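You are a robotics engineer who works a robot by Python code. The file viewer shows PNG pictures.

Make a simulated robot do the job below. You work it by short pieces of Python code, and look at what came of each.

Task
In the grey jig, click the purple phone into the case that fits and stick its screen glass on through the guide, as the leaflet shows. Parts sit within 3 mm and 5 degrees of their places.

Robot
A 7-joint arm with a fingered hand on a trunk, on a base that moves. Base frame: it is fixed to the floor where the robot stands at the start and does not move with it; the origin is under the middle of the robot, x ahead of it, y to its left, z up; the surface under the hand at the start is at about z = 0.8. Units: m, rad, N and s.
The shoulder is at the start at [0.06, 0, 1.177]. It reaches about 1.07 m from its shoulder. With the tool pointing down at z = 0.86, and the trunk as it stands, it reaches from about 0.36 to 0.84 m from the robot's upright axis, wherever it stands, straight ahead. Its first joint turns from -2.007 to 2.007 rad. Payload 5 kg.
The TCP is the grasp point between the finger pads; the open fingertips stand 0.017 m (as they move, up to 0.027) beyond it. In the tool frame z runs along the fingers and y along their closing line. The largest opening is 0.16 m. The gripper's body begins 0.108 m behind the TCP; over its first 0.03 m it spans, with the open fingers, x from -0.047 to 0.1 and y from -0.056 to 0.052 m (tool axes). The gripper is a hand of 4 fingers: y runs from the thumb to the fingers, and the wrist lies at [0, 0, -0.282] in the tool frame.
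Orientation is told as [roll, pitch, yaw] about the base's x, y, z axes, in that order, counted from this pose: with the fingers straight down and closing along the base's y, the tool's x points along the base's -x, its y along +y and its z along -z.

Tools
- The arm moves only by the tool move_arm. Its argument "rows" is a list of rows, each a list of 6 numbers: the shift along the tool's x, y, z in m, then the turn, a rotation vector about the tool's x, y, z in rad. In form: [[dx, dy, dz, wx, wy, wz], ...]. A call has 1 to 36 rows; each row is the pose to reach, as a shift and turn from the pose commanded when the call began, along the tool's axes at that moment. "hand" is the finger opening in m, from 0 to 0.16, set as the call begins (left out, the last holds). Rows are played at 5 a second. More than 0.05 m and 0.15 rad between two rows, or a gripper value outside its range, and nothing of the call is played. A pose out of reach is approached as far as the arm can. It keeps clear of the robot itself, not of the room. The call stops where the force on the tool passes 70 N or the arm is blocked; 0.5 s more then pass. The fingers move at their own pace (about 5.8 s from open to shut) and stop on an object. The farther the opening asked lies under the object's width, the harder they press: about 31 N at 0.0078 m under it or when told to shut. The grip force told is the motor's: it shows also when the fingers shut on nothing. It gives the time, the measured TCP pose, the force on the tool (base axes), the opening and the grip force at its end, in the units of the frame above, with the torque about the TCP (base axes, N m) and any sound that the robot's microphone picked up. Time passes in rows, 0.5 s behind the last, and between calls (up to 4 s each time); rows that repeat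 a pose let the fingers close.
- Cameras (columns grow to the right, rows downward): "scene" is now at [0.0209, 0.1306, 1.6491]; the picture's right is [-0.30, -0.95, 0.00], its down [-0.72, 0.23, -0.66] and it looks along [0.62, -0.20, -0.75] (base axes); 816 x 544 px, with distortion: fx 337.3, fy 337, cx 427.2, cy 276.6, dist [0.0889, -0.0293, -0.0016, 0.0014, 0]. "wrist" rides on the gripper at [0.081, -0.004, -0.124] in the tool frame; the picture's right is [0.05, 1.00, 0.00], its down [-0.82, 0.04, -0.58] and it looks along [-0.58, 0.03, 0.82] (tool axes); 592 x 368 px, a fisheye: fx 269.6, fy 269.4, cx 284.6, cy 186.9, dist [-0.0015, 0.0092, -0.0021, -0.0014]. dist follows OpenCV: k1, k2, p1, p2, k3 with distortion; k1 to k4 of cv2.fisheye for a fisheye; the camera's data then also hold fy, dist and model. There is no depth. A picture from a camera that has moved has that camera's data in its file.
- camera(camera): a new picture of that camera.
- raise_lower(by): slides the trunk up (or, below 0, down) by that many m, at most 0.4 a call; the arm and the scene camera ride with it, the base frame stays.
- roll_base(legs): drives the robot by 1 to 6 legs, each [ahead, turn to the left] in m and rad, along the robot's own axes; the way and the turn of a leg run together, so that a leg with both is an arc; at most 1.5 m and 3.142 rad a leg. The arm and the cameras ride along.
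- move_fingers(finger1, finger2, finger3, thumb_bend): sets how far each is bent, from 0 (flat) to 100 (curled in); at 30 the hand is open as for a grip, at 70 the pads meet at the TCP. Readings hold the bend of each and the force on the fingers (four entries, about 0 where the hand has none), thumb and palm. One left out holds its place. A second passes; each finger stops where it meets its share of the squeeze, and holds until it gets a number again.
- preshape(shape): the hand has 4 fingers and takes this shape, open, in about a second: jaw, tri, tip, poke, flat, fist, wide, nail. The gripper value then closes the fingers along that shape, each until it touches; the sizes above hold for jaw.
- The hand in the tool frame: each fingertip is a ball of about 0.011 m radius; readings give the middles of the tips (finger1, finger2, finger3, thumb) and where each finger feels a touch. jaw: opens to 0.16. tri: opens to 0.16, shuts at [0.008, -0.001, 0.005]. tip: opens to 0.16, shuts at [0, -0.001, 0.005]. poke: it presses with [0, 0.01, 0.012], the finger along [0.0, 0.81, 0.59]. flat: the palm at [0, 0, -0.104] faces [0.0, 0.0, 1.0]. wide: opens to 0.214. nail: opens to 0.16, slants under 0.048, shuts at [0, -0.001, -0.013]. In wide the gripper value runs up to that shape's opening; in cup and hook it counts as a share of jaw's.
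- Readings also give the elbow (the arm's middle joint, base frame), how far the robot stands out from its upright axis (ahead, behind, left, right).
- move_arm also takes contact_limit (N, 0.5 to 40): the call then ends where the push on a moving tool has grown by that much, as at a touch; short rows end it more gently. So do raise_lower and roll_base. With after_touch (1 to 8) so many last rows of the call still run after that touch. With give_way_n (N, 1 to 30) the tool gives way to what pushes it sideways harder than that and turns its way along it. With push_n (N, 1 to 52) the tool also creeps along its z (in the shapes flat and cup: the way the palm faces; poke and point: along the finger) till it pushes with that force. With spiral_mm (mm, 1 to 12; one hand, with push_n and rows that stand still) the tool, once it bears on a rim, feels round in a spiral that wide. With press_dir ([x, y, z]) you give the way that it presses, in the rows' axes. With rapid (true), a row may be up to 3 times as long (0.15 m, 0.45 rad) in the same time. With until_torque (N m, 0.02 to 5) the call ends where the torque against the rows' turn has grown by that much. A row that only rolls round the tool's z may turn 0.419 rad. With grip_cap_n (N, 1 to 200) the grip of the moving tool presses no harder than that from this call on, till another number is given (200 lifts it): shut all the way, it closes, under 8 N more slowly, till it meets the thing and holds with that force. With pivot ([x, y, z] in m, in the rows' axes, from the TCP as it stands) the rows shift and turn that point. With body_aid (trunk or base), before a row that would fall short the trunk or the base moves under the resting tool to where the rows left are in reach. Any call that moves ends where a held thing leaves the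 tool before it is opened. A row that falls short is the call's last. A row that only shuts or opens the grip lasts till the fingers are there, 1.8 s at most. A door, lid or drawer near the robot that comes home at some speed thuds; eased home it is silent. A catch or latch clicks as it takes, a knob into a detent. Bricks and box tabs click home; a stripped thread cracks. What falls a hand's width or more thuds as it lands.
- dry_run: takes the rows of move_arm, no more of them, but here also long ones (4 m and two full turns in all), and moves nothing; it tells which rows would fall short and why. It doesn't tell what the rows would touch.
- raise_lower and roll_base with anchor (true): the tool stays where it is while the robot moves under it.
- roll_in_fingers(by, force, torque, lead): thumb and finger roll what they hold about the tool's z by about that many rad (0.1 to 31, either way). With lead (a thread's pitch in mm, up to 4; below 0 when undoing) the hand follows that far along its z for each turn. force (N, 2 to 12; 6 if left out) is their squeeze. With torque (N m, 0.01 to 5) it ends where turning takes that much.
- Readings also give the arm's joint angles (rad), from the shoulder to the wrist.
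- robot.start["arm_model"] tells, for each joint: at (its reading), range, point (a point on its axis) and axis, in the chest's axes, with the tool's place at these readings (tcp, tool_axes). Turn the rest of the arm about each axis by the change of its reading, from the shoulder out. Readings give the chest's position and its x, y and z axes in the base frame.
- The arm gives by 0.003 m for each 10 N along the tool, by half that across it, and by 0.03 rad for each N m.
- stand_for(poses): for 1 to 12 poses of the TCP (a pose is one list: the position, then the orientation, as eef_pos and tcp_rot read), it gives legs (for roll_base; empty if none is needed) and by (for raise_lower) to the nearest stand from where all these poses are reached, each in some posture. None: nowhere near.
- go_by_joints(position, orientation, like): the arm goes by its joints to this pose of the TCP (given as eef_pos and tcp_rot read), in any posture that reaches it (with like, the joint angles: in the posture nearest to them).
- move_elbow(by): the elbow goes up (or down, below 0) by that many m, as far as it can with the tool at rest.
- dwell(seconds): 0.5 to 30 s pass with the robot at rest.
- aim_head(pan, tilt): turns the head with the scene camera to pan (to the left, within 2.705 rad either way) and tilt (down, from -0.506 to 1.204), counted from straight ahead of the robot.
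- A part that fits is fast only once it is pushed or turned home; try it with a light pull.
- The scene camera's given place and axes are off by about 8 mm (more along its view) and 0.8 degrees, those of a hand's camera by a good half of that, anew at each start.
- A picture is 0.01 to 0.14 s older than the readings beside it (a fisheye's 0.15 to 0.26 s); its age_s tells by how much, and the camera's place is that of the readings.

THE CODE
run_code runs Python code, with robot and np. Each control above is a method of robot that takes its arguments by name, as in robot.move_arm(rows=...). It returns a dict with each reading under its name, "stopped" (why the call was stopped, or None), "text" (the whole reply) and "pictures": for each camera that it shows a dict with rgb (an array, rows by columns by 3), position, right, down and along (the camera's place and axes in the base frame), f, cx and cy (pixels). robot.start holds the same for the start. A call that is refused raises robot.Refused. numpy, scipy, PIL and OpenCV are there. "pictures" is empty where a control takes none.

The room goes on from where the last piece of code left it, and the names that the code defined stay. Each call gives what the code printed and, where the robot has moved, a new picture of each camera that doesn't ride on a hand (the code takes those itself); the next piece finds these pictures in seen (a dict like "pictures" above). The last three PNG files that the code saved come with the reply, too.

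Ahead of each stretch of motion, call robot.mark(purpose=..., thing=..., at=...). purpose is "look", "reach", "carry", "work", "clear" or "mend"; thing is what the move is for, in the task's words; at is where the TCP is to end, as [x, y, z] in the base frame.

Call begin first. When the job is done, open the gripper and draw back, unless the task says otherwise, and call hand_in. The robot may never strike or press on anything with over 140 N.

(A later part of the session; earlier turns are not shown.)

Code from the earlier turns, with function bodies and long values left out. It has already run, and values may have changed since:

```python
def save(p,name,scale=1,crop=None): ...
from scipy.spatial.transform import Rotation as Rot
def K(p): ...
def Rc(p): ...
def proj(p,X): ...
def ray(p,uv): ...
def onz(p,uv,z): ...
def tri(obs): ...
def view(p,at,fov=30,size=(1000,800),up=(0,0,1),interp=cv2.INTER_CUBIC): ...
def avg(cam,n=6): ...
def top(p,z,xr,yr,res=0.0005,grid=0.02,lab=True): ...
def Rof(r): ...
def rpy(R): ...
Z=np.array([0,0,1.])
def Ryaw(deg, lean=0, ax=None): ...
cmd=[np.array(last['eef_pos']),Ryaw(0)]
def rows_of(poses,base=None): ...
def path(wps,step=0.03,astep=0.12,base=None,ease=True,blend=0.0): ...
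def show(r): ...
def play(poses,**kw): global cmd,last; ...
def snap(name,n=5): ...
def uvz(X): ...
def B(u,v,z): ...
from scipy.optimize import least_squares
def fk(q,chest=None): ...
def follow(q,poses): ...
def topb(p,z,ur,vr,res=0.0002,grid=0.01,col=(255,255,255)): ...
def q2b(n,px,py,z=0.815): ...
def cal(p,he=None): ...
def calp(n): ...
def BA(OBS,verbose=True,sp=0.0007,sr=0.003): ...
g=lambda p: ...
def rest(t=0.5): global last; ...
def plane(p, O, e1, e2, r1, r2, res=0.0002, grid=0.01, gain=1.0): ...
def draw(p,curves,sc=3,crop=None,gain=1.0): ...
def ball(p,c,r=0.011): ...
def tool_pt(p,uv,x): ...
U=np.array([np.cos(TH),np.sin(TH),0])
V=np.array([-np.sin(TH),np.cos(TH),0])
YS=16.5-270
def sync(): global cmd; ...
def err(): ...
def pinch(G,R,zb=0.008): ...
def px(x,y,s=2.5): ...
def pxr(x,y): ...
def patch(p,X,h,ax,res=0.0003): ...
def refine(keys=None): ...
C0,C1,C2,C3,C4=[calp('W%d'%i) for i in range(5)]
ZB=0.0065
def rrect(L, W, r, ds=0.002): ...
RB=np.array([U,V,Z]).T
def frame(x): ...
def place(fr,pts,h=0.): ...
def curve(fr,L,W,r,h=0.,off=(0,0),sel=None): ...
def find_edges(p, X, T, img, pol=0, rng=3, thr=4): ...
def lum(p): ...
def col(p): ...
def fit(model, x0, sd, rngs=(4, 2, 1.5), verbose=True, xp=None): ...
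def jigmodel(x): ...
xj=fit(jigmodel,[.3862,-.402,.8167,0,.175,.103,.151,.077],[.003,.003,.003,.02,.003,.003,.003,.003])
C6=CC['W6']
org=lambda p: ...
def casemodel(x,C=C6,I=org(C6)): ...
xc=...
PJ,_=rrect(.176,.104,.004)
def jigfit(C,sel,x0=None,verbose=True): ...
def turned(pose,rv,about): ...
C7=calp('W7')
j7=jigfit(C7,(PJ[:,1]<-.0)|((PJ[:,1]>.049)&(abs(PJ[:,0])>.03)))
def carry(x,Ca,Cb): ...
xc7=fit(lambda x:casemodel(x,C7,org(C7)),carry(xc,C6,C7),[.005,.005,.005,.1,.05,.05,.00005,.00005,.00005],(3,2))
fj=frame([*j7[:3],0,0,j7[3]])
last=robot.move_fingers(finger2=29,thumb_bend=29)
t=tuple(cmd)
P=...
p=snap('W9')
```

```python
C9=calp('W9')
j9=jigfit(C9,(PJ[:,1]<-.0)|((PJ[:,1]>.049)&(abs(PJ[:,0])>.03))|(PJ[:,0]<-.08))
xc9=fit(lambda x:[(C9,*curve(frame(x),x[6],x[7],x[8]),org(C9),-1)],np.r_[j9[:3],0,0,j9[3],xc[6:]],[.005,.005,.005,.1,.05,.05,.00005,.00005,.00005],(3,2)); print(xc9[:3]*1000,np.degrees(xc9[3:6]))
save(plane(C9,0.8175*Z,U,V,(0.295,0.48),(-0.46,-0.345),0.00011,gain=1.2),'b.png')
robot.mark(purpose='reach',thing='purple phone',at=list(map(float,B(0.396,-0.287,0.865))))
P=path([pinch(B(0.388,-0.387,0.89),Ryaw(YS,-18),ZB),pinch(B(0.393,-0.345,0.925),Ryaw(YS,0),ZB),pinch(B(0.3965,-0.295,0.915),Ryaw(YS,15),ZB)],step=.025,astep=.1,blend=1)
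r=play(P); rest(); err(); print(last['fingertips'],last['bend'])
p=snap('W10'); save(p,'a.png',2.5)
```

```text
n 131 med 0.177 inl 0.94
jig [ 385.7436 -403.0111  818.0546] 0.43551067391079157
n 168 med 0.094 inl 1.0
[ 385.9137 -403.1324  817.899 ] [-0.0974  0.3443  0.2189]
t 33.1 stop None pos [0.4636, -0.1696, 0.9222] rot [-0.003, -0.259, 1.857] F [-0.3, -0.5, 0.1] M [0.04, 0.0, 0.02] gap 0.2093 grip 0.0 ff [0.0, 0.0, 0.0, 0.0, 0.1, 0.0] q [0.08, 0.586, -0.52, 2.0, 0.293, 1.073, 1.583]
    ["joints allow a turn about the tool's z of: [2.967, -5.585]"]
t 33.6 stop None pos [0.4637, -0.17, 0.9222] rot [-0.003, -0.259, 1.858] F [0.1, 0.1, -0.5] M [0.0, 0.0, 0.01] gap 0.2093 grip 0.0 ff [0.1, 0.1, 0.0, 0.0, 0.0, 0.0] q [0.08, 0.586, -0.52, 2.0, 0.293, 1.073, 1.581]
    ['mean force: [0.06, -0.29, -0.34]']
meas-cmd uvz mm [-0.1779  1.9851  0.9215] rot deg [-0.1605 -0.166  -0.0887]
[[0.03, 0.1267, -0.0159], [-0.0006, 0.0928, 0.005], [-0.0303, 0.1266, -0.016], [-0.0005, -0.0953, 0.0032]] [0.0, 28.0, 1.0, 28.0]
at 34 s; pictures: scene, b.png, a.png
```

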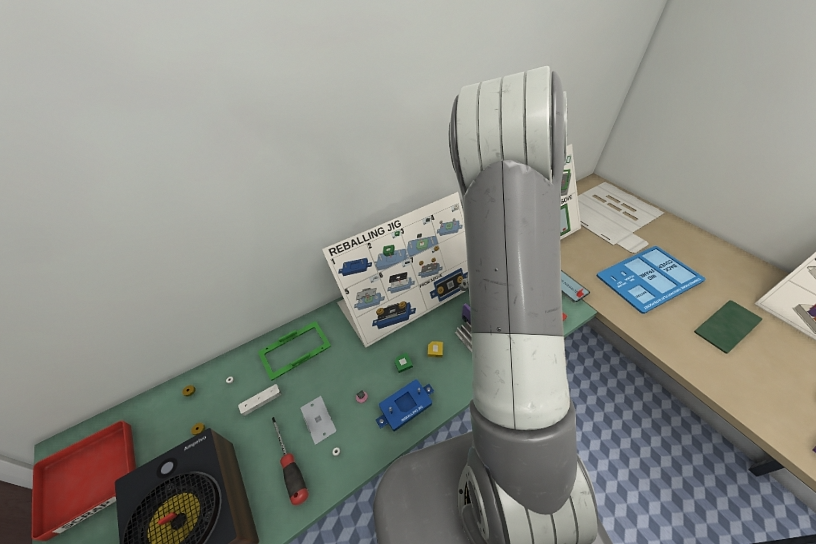

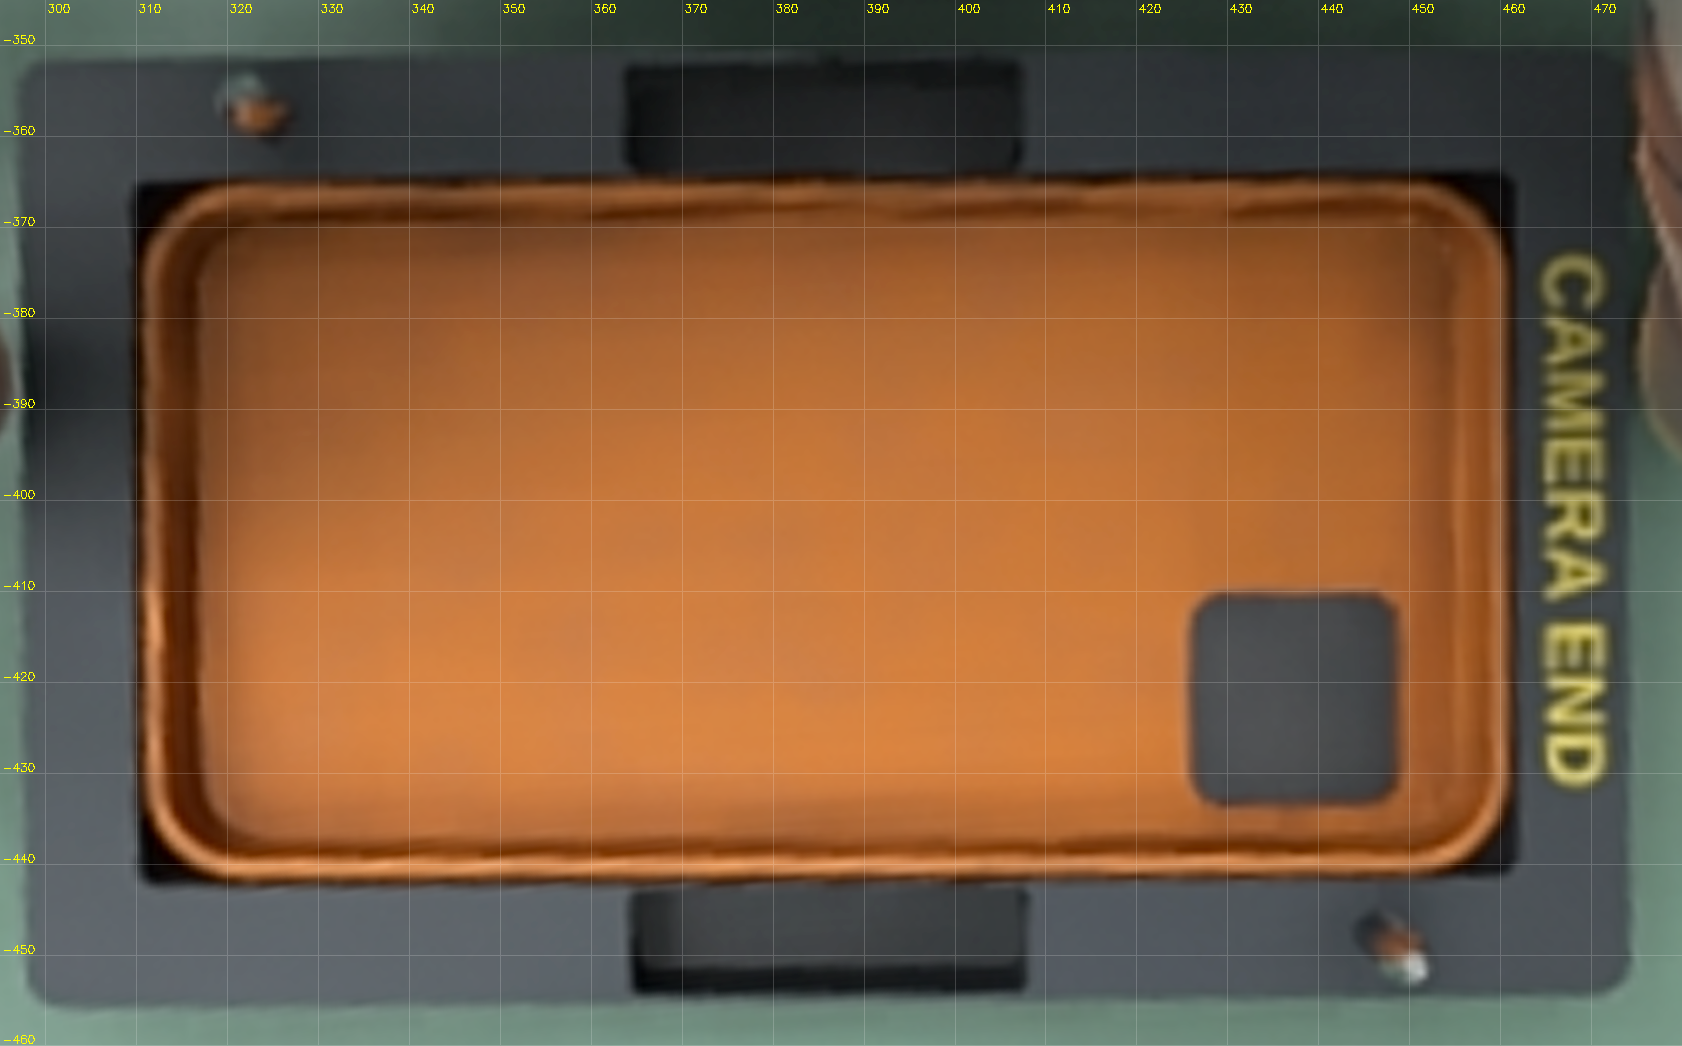

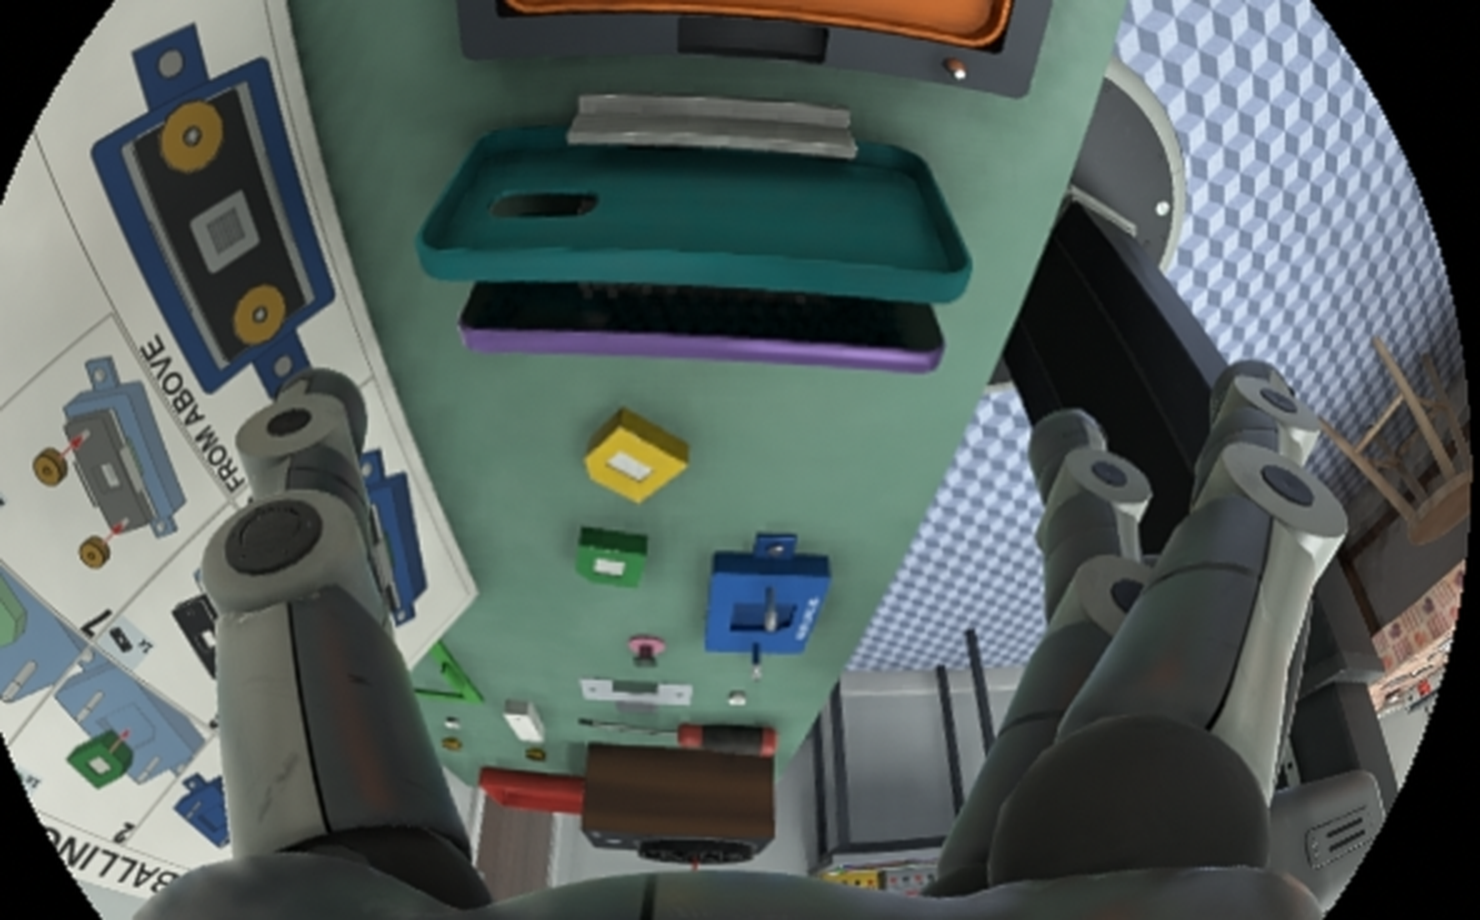

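```python
C10=calp('W10')
ims=[plane(C,-0.2905*V,U,Z,(0.31,0.485),(0.84,0.895),0.0002,gain=1.6) for C in (C2,C3,C4,C10)]
ims2=[plane(C,0.8775*Z,U,V,(0.31,0.485),(-0.335,-0.27),0.0002,gain=1.6) for C in (C2,C3,C4,C10)]
save(np.vstack([np.hstack(ims[:2]),np.hstack(ims[2:]),np.hstack(ims2[:2]),np.hstack(ims2[2:])]),'b.png')
S2=avg('scene'); save(S2,'a.png',10,(430,290,500,360))
```

```text
at 34 s; pictures: b.png, a.png
```

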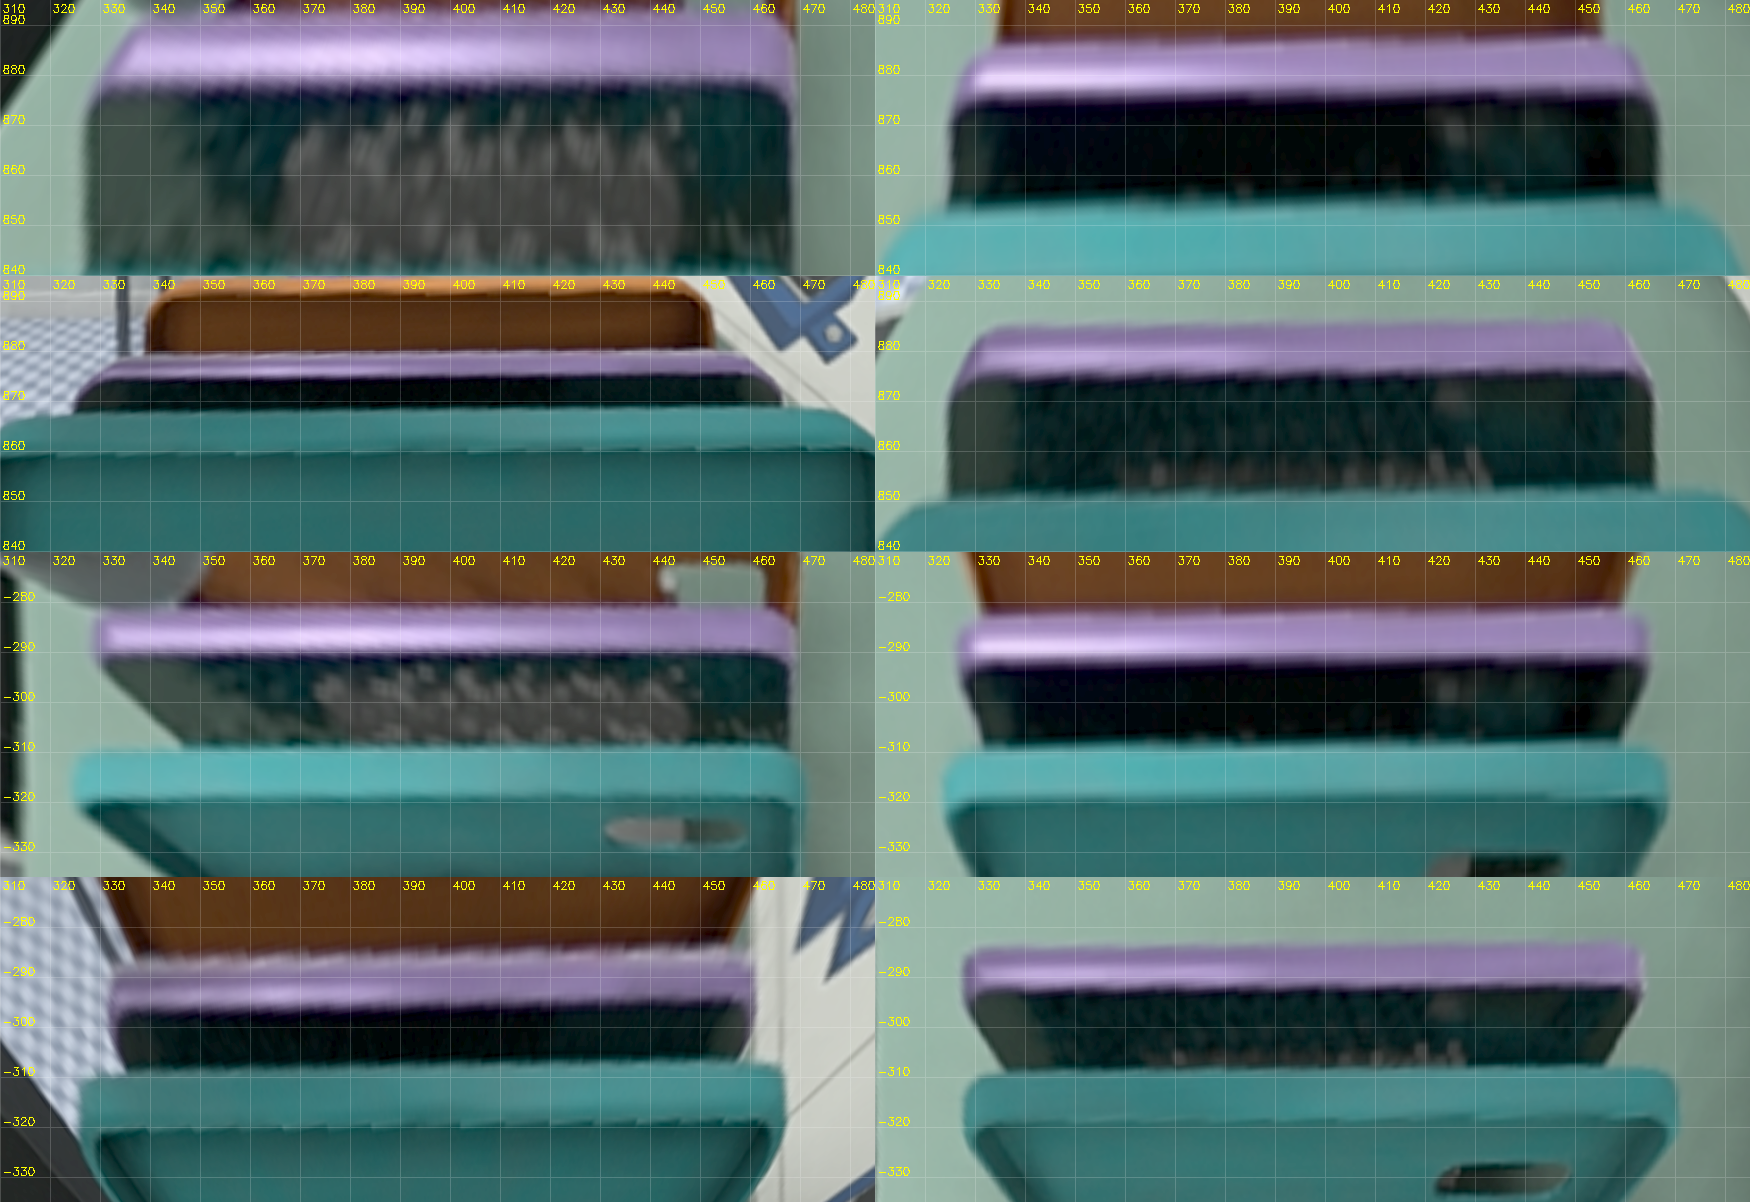

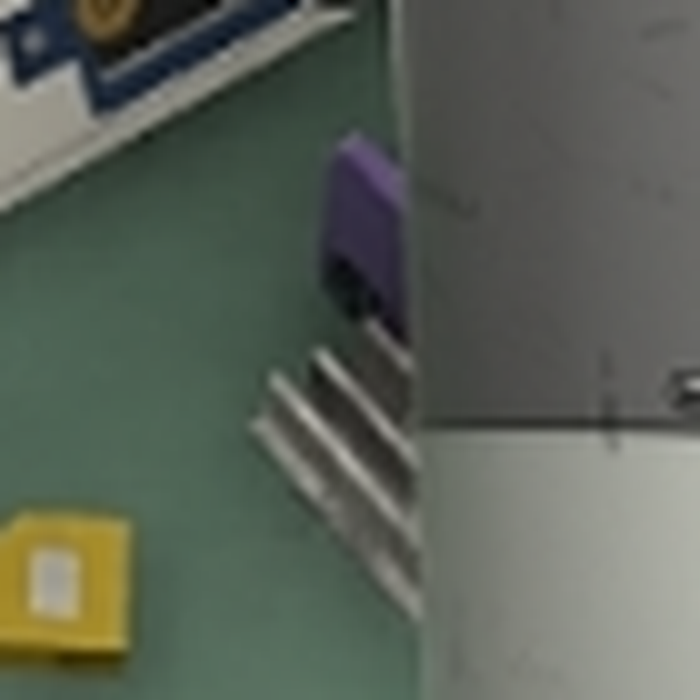

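```python
sync()
Ra2=Ryaw(YS+0.3,29)
G2=B(0.3955,-0.2868,0.8615)
r=play(path([pinch(G2+Z*.028,Ra2,ZB),pinch(G2,Ra2,ZB)],step=.012,astep=.08,blend=.7),contact_limit=4,grip_cap_n=18); err(); print(last['fingertips'],last['bend'],last['shape'])
p=snap('W11'); save(p,'a.png',2.5)
```

```text
t 36.3 stop None pos [0.462, -0.167, 0.8675] rot [0.001, -0.514, 1.865] F [0.7, -0.3, -0.1] M [-0.03, 0.02, 0.05] gap 0.2093 grip 0.2 ff [0.0, 0.1, 0.0, 0.0, 0.0, 0.0] q [0.274, 0.812, -0.401, 1.834, 0.311, 1.3, 1.379]
    ["joints allow a turn about the tool's z of: [2.967, -5.411]"]
meas-cmd uvz mm [ 0.0442 -1.3867  0.315 ] rot deg [0.4493 0.1979 0.1228]
[[0.03, 0.1267, -0.0159], [-0.0006, 0.0928, 0.005], [-0.0303, 0.1266, -0.016], [-0.0005, -0.0953, 0.0032]] [0.0, 28.0, 1.0, 28.0] fingers
at 36 s; pictures: scene, a.png
```

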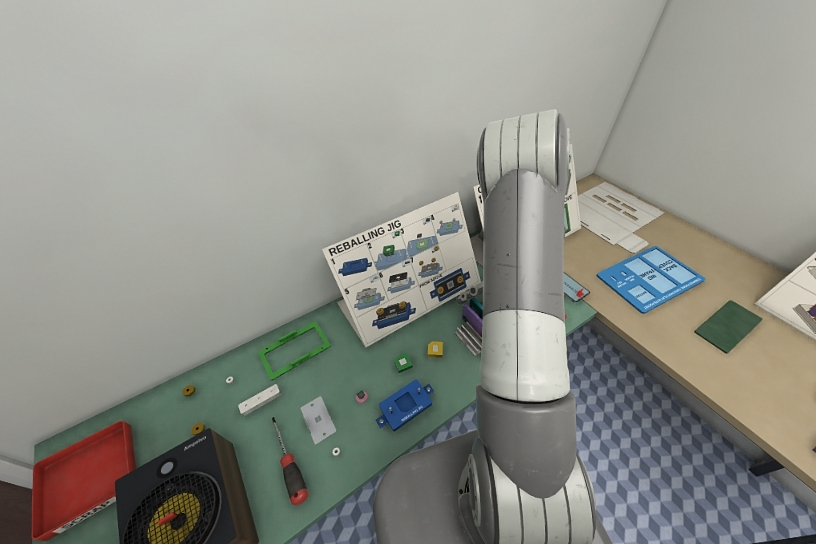

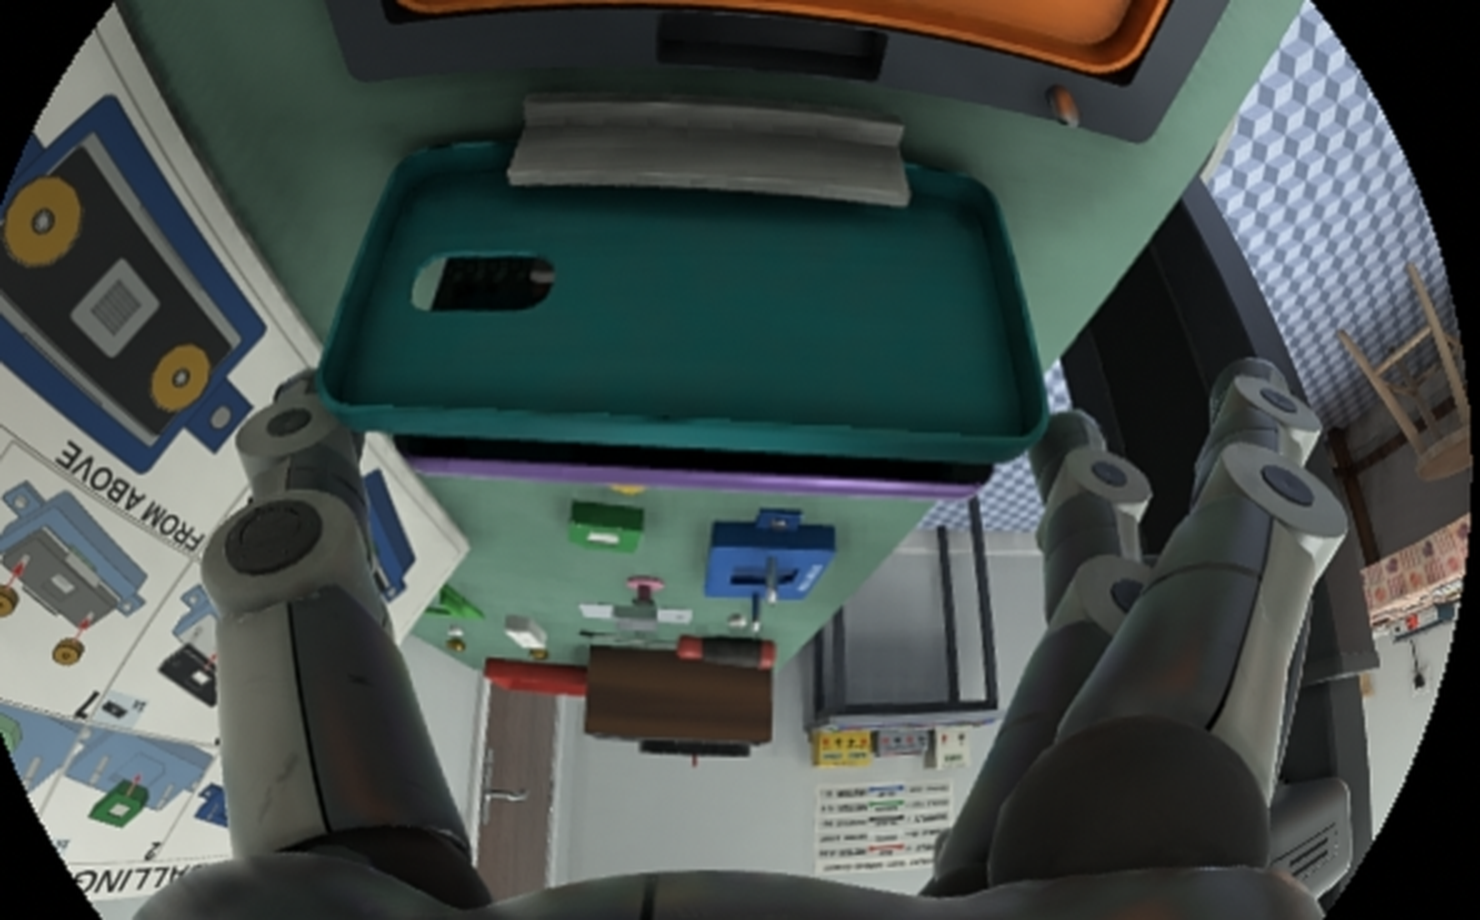

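```python
r=play([(cmd[0]+V*.0017,cmd[1])]); print(uvz(np.array(last['eef_pos'])+Rof(last)[:,2]*ZB))
last=robot.move_fingers(finger2=42,thumb_bend=42); show(last); print(last['fingertips'],last['bend'])
rest(); print(last['fingertips'],last['bend'],uvz(np.array(last['eef_pos'])+Rof(last)[:,2]*ZB))
p=snap('W11'); save(p,'a.png',2.5)
```

```text
t 36.9 stop None pos [0.4629, -0.1639, 0.8668] rot [0.001, -0.512, 1.865] F [-0.7, -0.2, 0.4] M [-0.01, -0.01, 0.01] gap 0.2093 grip 0.1 ff [0.0, 0.0, 0.0, 0.1, 0.0, 0.1] q [0.271, 0.808, -0.401, 1.84, 0.314, 1.295, 1.381]
    ["joints allow a turn about the tool's z of: [2.967, -5.411]"]
[ 0.3973 -0.2854  0.8611]
t 38.2 stop None pos [0.4629, -0.1639, 0.8668] rot [0.001, -0.512, 1.865] F [-0.3, 0.0, 0.1] M [-0.04, -0.01, 0.0] gap 0.2101 grip 0.1 ff [0.1, 0.0, 0.0, 0.0, 0.1, 0.0] q [0.271, 0.81, -0.401, 1.84, 0.314, 1.295, 1.381]
    ['mean force: [0.1, -0.24, 0.08]']
[[0.03, 0.1267, -0.0159], [0.0001, 0.0838, 0.007], [-0.0303, 0.1266, -0.016], [-0.0006, -0.0949, 0.0008]] [0.0, 33.0, 1.0, 32.0]
t 38.7 stop None pos [0.4628, -0.164, 0.8667] rot [0.001, -0.512, 1.865] F [-0.1, -0.1, -0.2] M [0.0, -0.02, -0.03] gap 0.2069 grip 0.3 ff [0.0, 0.4, 0.0, 0.1, 0.1, 0.1] q [0.271, 0.81, -0.401, 1.84, 0.314, 1.295, 1.381]
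    ['mean force: [-0.03, 0.06, 0.03]', 'touch: [-, [0.0005, 0.0689, 0.0067], -, -]']
[[0.03, 0.1267, -0.0159], [-0.0001, 0.0791, 0.0071], [-0.0303, 0.1266, -0.016], [-0.0004, -0.0929, 0.0003]] [0.0, 36.0, 1.0, 33.0] [ 0.3971 -0.2855  0.861 ]
at 39 s; pictures: scene, a.png
```

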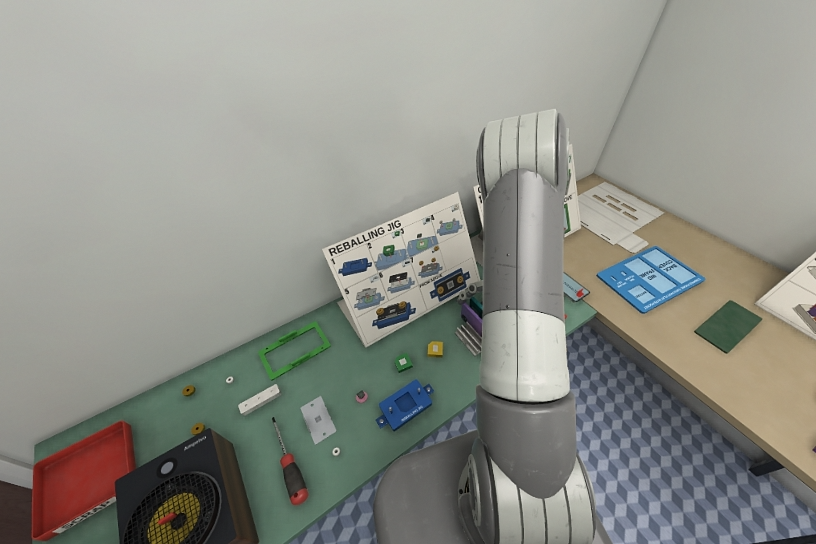

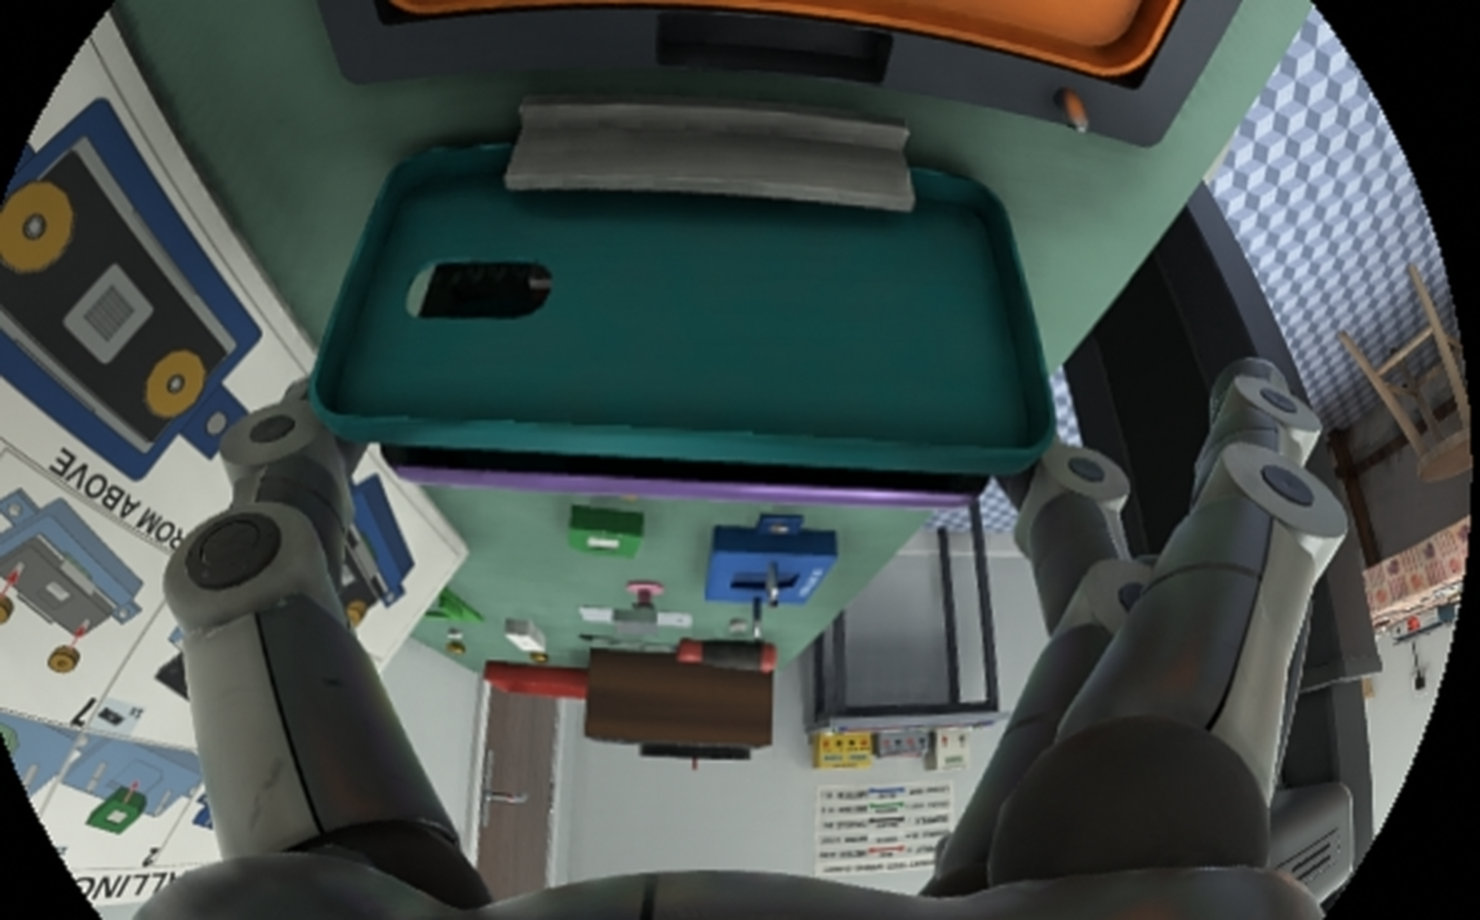

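```python
rest(1.2); print(last['fingertips'],last['bend'],uvz(np.array(last['eef_pos'])+Rof(last)[:,2]*ZB))
p=snap('W11'); save(p,'a.png',2.5)
```

```text
t 40.1 stop None pos [0.4632, -0.1638, 0.8667] rot [-0.006, -0.512, 1.868] F [1.2, -0.6, 0.9] M [0.04, -0.12, 0.04] gap 0.2023 grip 5.1 ff [0.0, 5.3, 0.0, 0.0, 5.9, 0.0] q [0.272, 0.808, -0.401, 1.84, 0.318, 1.293, 1.379]
    ['mean force: [0.13, 0.13, -0.09]', 'touch: [-, [-0.0002, 0.0689, 0.0074], -, [-0.0018, -0.0784, 0.0005]]']
[[0.03, 0.1267, -0.0159], [-0.0005, 0.0769, 0.0059], [-0.0303, 0.1266, -0.016], [0.0002, -0.0881, 0.0037]] [0.0, 37.0, 1.0, 35.0] [ 0.3976 -0.2854  0.861 ]
at 40 s; pictures: scene, a.png
```

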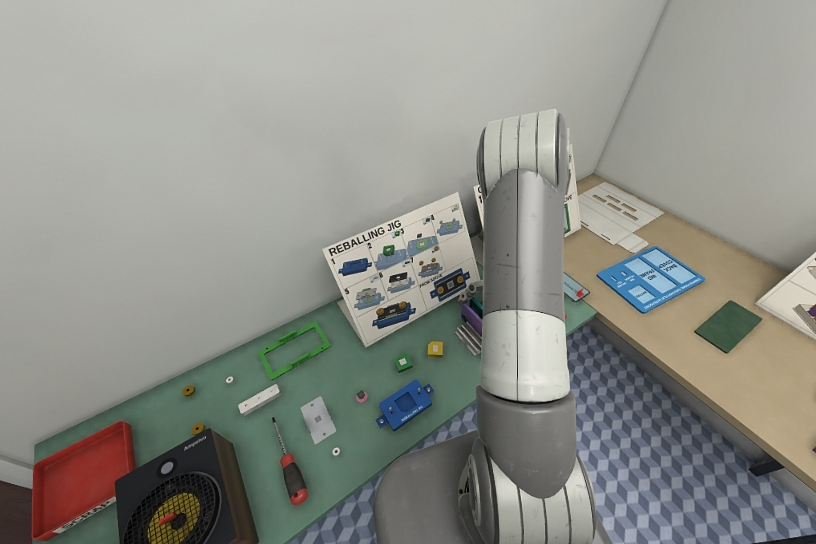

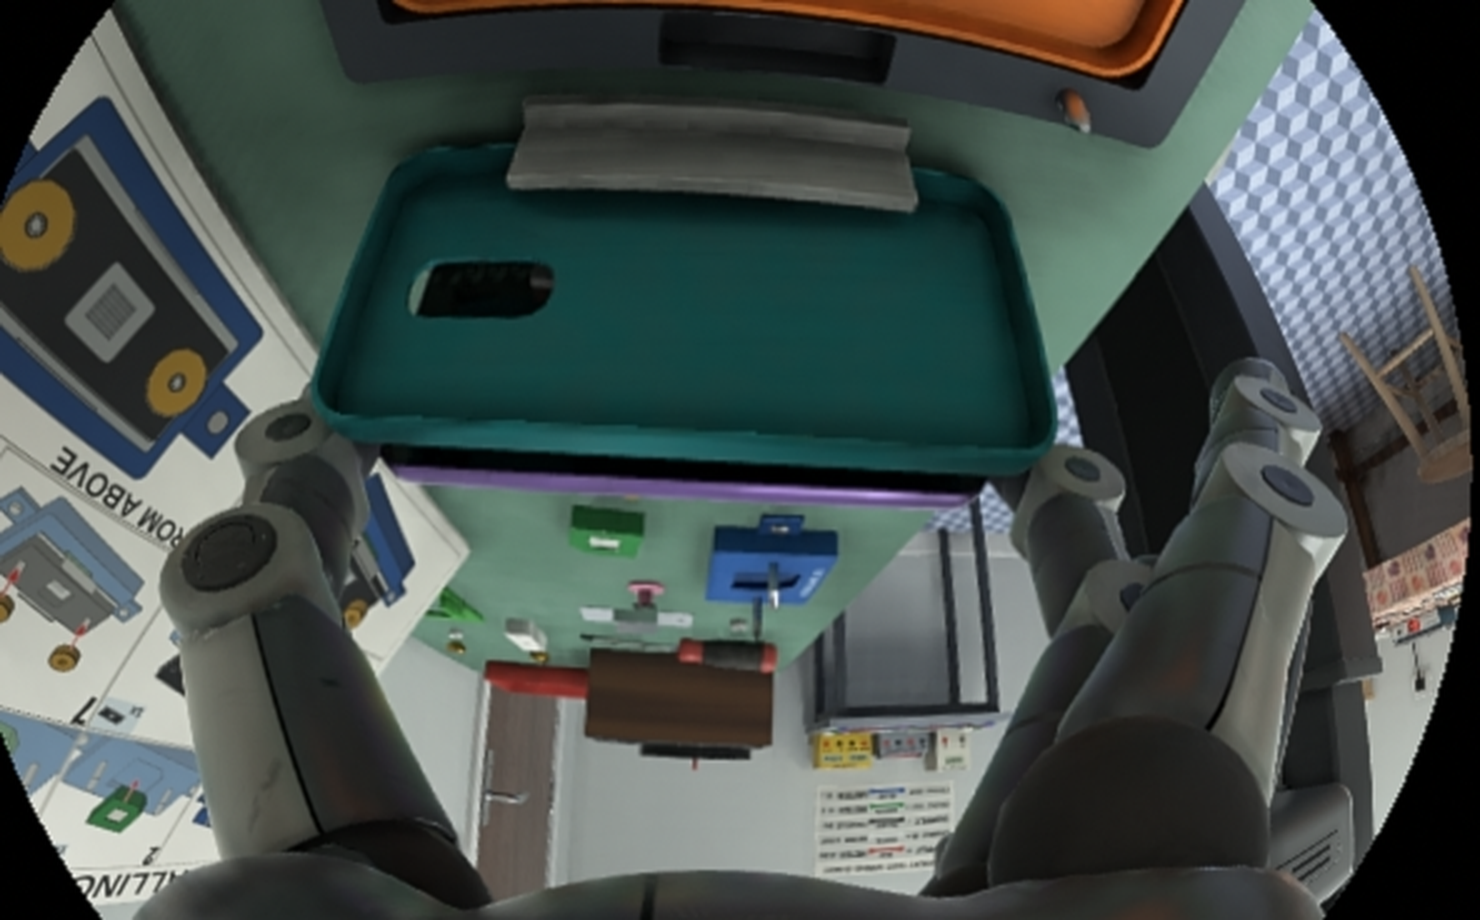

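```python
r=play([tuple(cmd)],grip_cap_n=45); print(last['fingertips'],last['bend'])
if r['finger forces'][1]<9:
    last=robot.move_fingers(finger2=48,thumb_bend=48); show(last); print(last['fingertips'],last['bend'])
```

```text
t 40.3 stop None pos [0.4631, -0.1638, 0.8667] rot [-0.006, -0.512, 1.866] F [0.7, -0.1, -0.7] M [0.03, -0.1, 0.0] gap 0.2023 grip 5.9 ff [0.0, 5.4, 0.0, 0.0, 5.9, 0.1] q [0.272, 0.808, -0.401, 1.84, 0.318, 1.293, 1.379]
    ['mean force: [-0.04, 0.1, 0.68]', 'touch: [-, [-0.0003, 0.0684, 0.0063], -, [-0.0007, -0.0782, 0.0005]]', "joints allow a turn about the tool's z of: [2.967, -5.411]"]
[[0.03, 0.1267, -0.0159], [-0.0005, 0.0769, 0.0059], [-0.0303, 0.1266, -0.016], [0.0002, -0.0881, 0.0037]] [0.0, 37.0, 1.0, 35.0]
t 41.2 stop None pos [0.4632, -0.1639, 0.8668] rot [-0.006, -0.512, 1.868] F [0.6, -0.2, 0.3] M [0.01, -0.12, 0.0] gap 0.2008 grip 9.6 ff [0.0, 9.5, 0.1, 0.0, 10.1, 0.0] q [0.272, 0.808, -0.401, 1.841, 0.318, 1.293, 1.379]
    ['mean force: [0.44, 0.02, 0.12]', 'touch: [-, [0.0005, 0.0705, 0.005], -, [-0.0009, -0.0757, 0.0023]]']
[[0.03, 0.1267, -0.0159], [0.0, 0.078, 0.0062], [-0.0303, 0.1266, -0.016], [0.0001, -0.0866, 0.003]] [0.0, 37.0, 1.0, 35.0]
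at 41 s; pictures: scene
```

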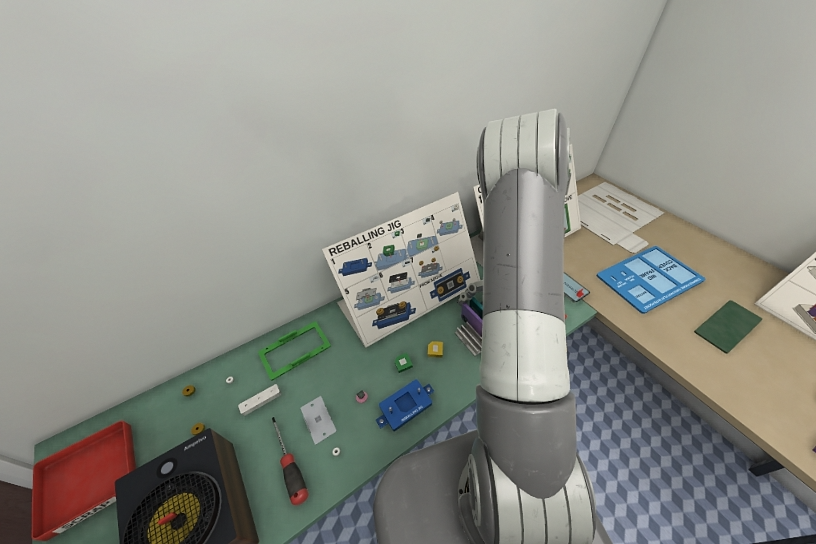

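```python
sync()
YJ=YS+0.35
Rp2=Ryaw(YJ,-28)
G=uvz(cmd[0]+cmd[1][:,2]*ZB)
robot.mark(purpose='carry',thing='purple phone',at=list(map(float,pinch(B(0.3835,-0.385,0.830),Rp2,ZB)[0])))
P=path([pinch(B(G[0],G[1]-.001,0.90),cmd[1],ZB),pinch(B(G[0],G[1]-.001,0.962),Ryaw(YJ,27),ZB),pinch(B(0.389,-0.345,0.96),Ryaw(YJ,0),ZB),pinch(B(0.3835,-0.388,0.92),Ryaw(YJ,-21),ZB),pinch(B(0.3835,-0.389,0.883),Rp2,ZB)],step=.017,astep=.075,blend=1.2)
print(len(P))
r=play(P); rest(); err(); print(last['fingertips'],last['bend'])
p=snap('W12'); save(p,'a.png',2.5)
```

```text
22
t 46.1 stop None pos [0.475, -0.2625, 0.8876] rot [0.008, 0.493, 1.869] F [-0.8, 0.4, -1.4] M [0.02, 0.07, -0.02] gap 0.1997 grip 9.3 ff [0.0, 9.5, 0.1, 0.1, 9.5, 0.0] q [-0.339, 0.686, -0.761, 2.262, 0.316, 0.101, 2.248]
    ['touch: [-, [-0.0002, 0.0701, 0.0057], -, [-0.0026, -0.0756, 0.0028]]', "joints allow a turn about the tool's z of: [1.745, -6.283]"]
t 46.6 stop None pos [0.4747, -0.2627, 0.8879] rot [0.006, 0.491, 1.869] F [0.2, 0.3, -1.9] M [0.01, 0.06, 0.08] gap 0.1997 grip 9.2 ff [0.0, 9.5, 0.0, 0.0, 9.6, 0.0] q [-0.34, 0.686, -0.761, 2.262, 0.316, 0.103, 2.248]
    ['mean force: [-0.04, -0.19, -2.01]', 'touch: [-, [0.0003, 0.0698, 0.0064], -, [-0.0026, -0.0753, 0.0034]]']
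meas-cmd uvz mm [-2.9591 -0.7556 -0.8392] rot deg [-0.134   0.138   0.1152]
[[0.03, 0.1267, -0.0159], [0.0, 0.078, 0.0062], [-0.0303, 0.1266, -0.016], [0.0001, -0.0866, 0.003]] [0.0, 36.0, 1.0, 35.0]
at 47 s; pictures: scene, a.png
```

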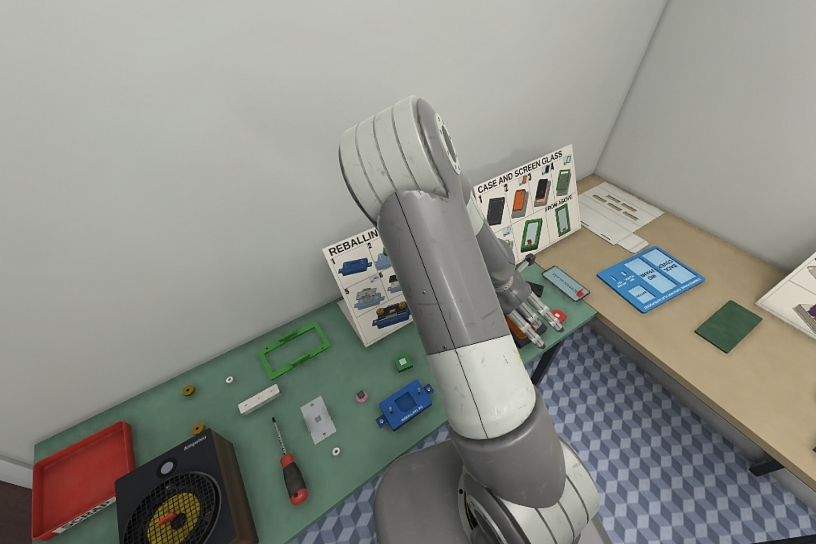

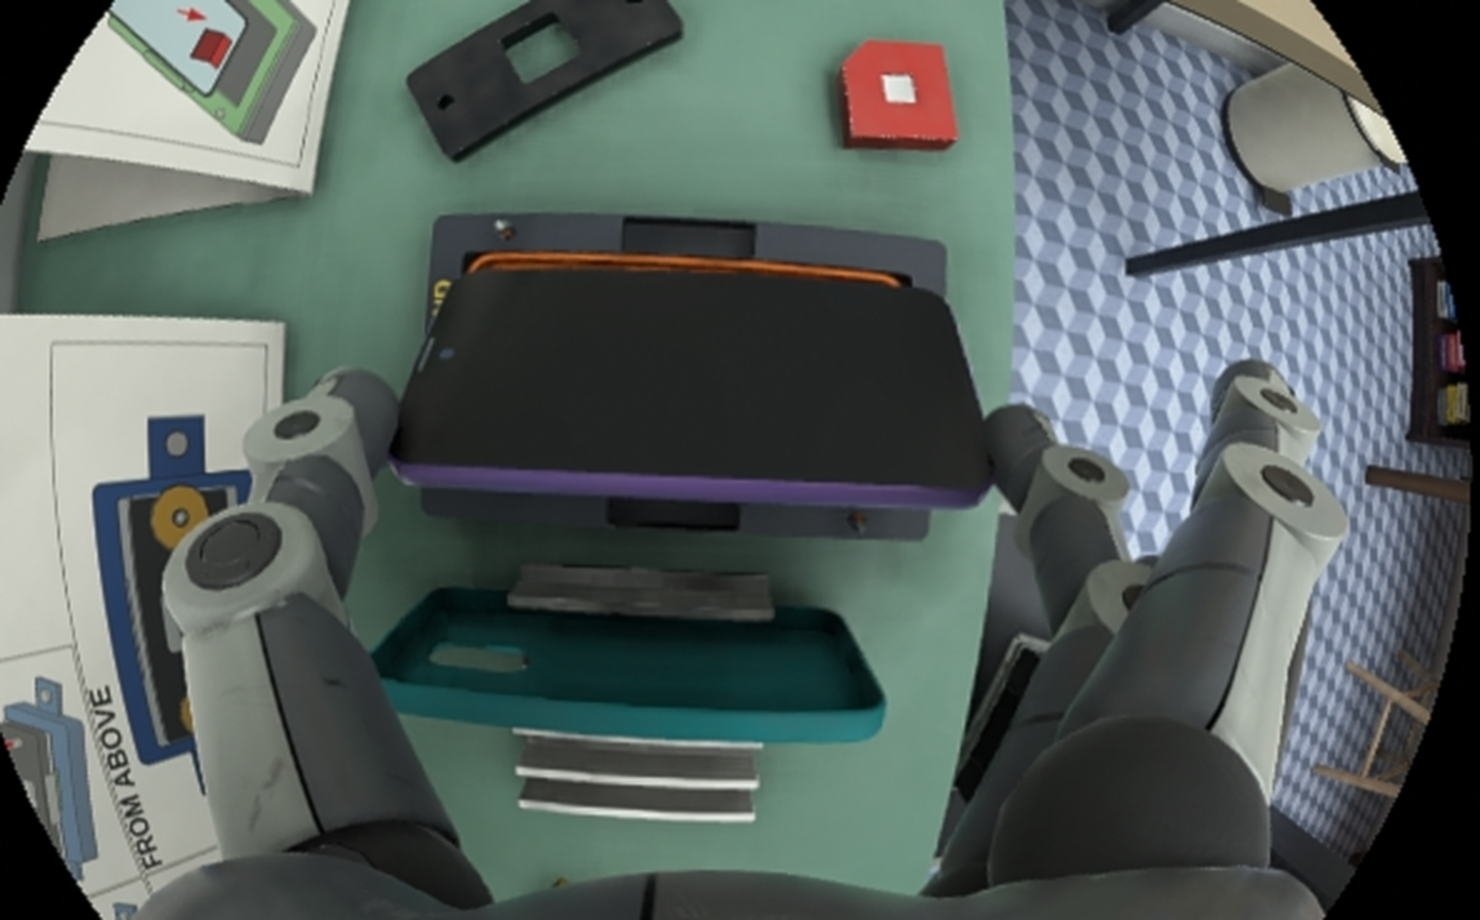

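```python
C12=calp('W12')
selJ=(PJ[:,1]<-.036)|((PJ[:,1]>.049)&(abs(PJ[:,0])>.03))
j12=jigfit(C12,selJ)
PH,_=rrect(.144,.070,.009)
selp=~((abs(PH[:,0])>.066)&(PH[:,1]>.008))
def phonemodel(x,C,sel=selp): return [(C,*curve(frame(x),x[6],x[7],x[8],sel=sel),lum(C),1)]
# start from hand-picked edge points
def init(x):
    fr=frame(x); X=place(fr,np.array([[.0695,-.0325],[-.0695,-.0325],[-.0695,.0325],[.0695,.0325]]))
    return (proj(C12,X)-np.array([px(461,277),px(939,296),px(985,481),px(395,457)])).ravel()
s=least_squares(init,[.385,-.41,.87,.7,0,0],x_scale=.001); print(s.x,s.fun)
xp12=fit(lambda x:phonemodel(x,C12),np.r_[s.x,.144,.070,.009],[.005,.005,.005,.1,.05,.05,.00005,.0005,.002],(3,2,1.5)); print(xp12[:3]*1000,np.degrees(xp12[3:6]),xp12[6:]*1000)
fj=frame([*j12[:3],0,0,j12[3]])
save(draw(C12,[(curve(frame(xp12),*xp12[6:])[0],(0,255,255)),(curve(frame(xp12),*xp12[6:],h=-.008)[0],(0,128,255)),(curve(fj,xj[4],xj[5],.004)[0],(255,255,0))],6,(140,75,420,230),1.5),'a.png')
fr=frame(xp12)
for t in C12['tips'][[1,3]]: print(fr[1].T@(C12['tcp']+C12['R']@t-fr[0]))
```

```text
n 105 med 0.136 inl 0.94
jig [ 386.8104 -403.6412  817.1779] 0.41702144911432154
[ 0.383  -0.406   0.8676  0.7207  0.0247  0.0204] [ 0.757  -0.1719 -0.7986 -0.3298  0.393   0.3036 -0.353   0.1558]
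n 120 med 0.137 inl 0.97
[ 383.2467 -406.4335  869.363 ] [42.6624  1.5467  1.071 ] [143.9992  70.2774   8.8854]
[-0.0807  0.0207 -0.0037]
[0.0838 0.0247 0.0013]
at 47 s; pictures: a.png
```

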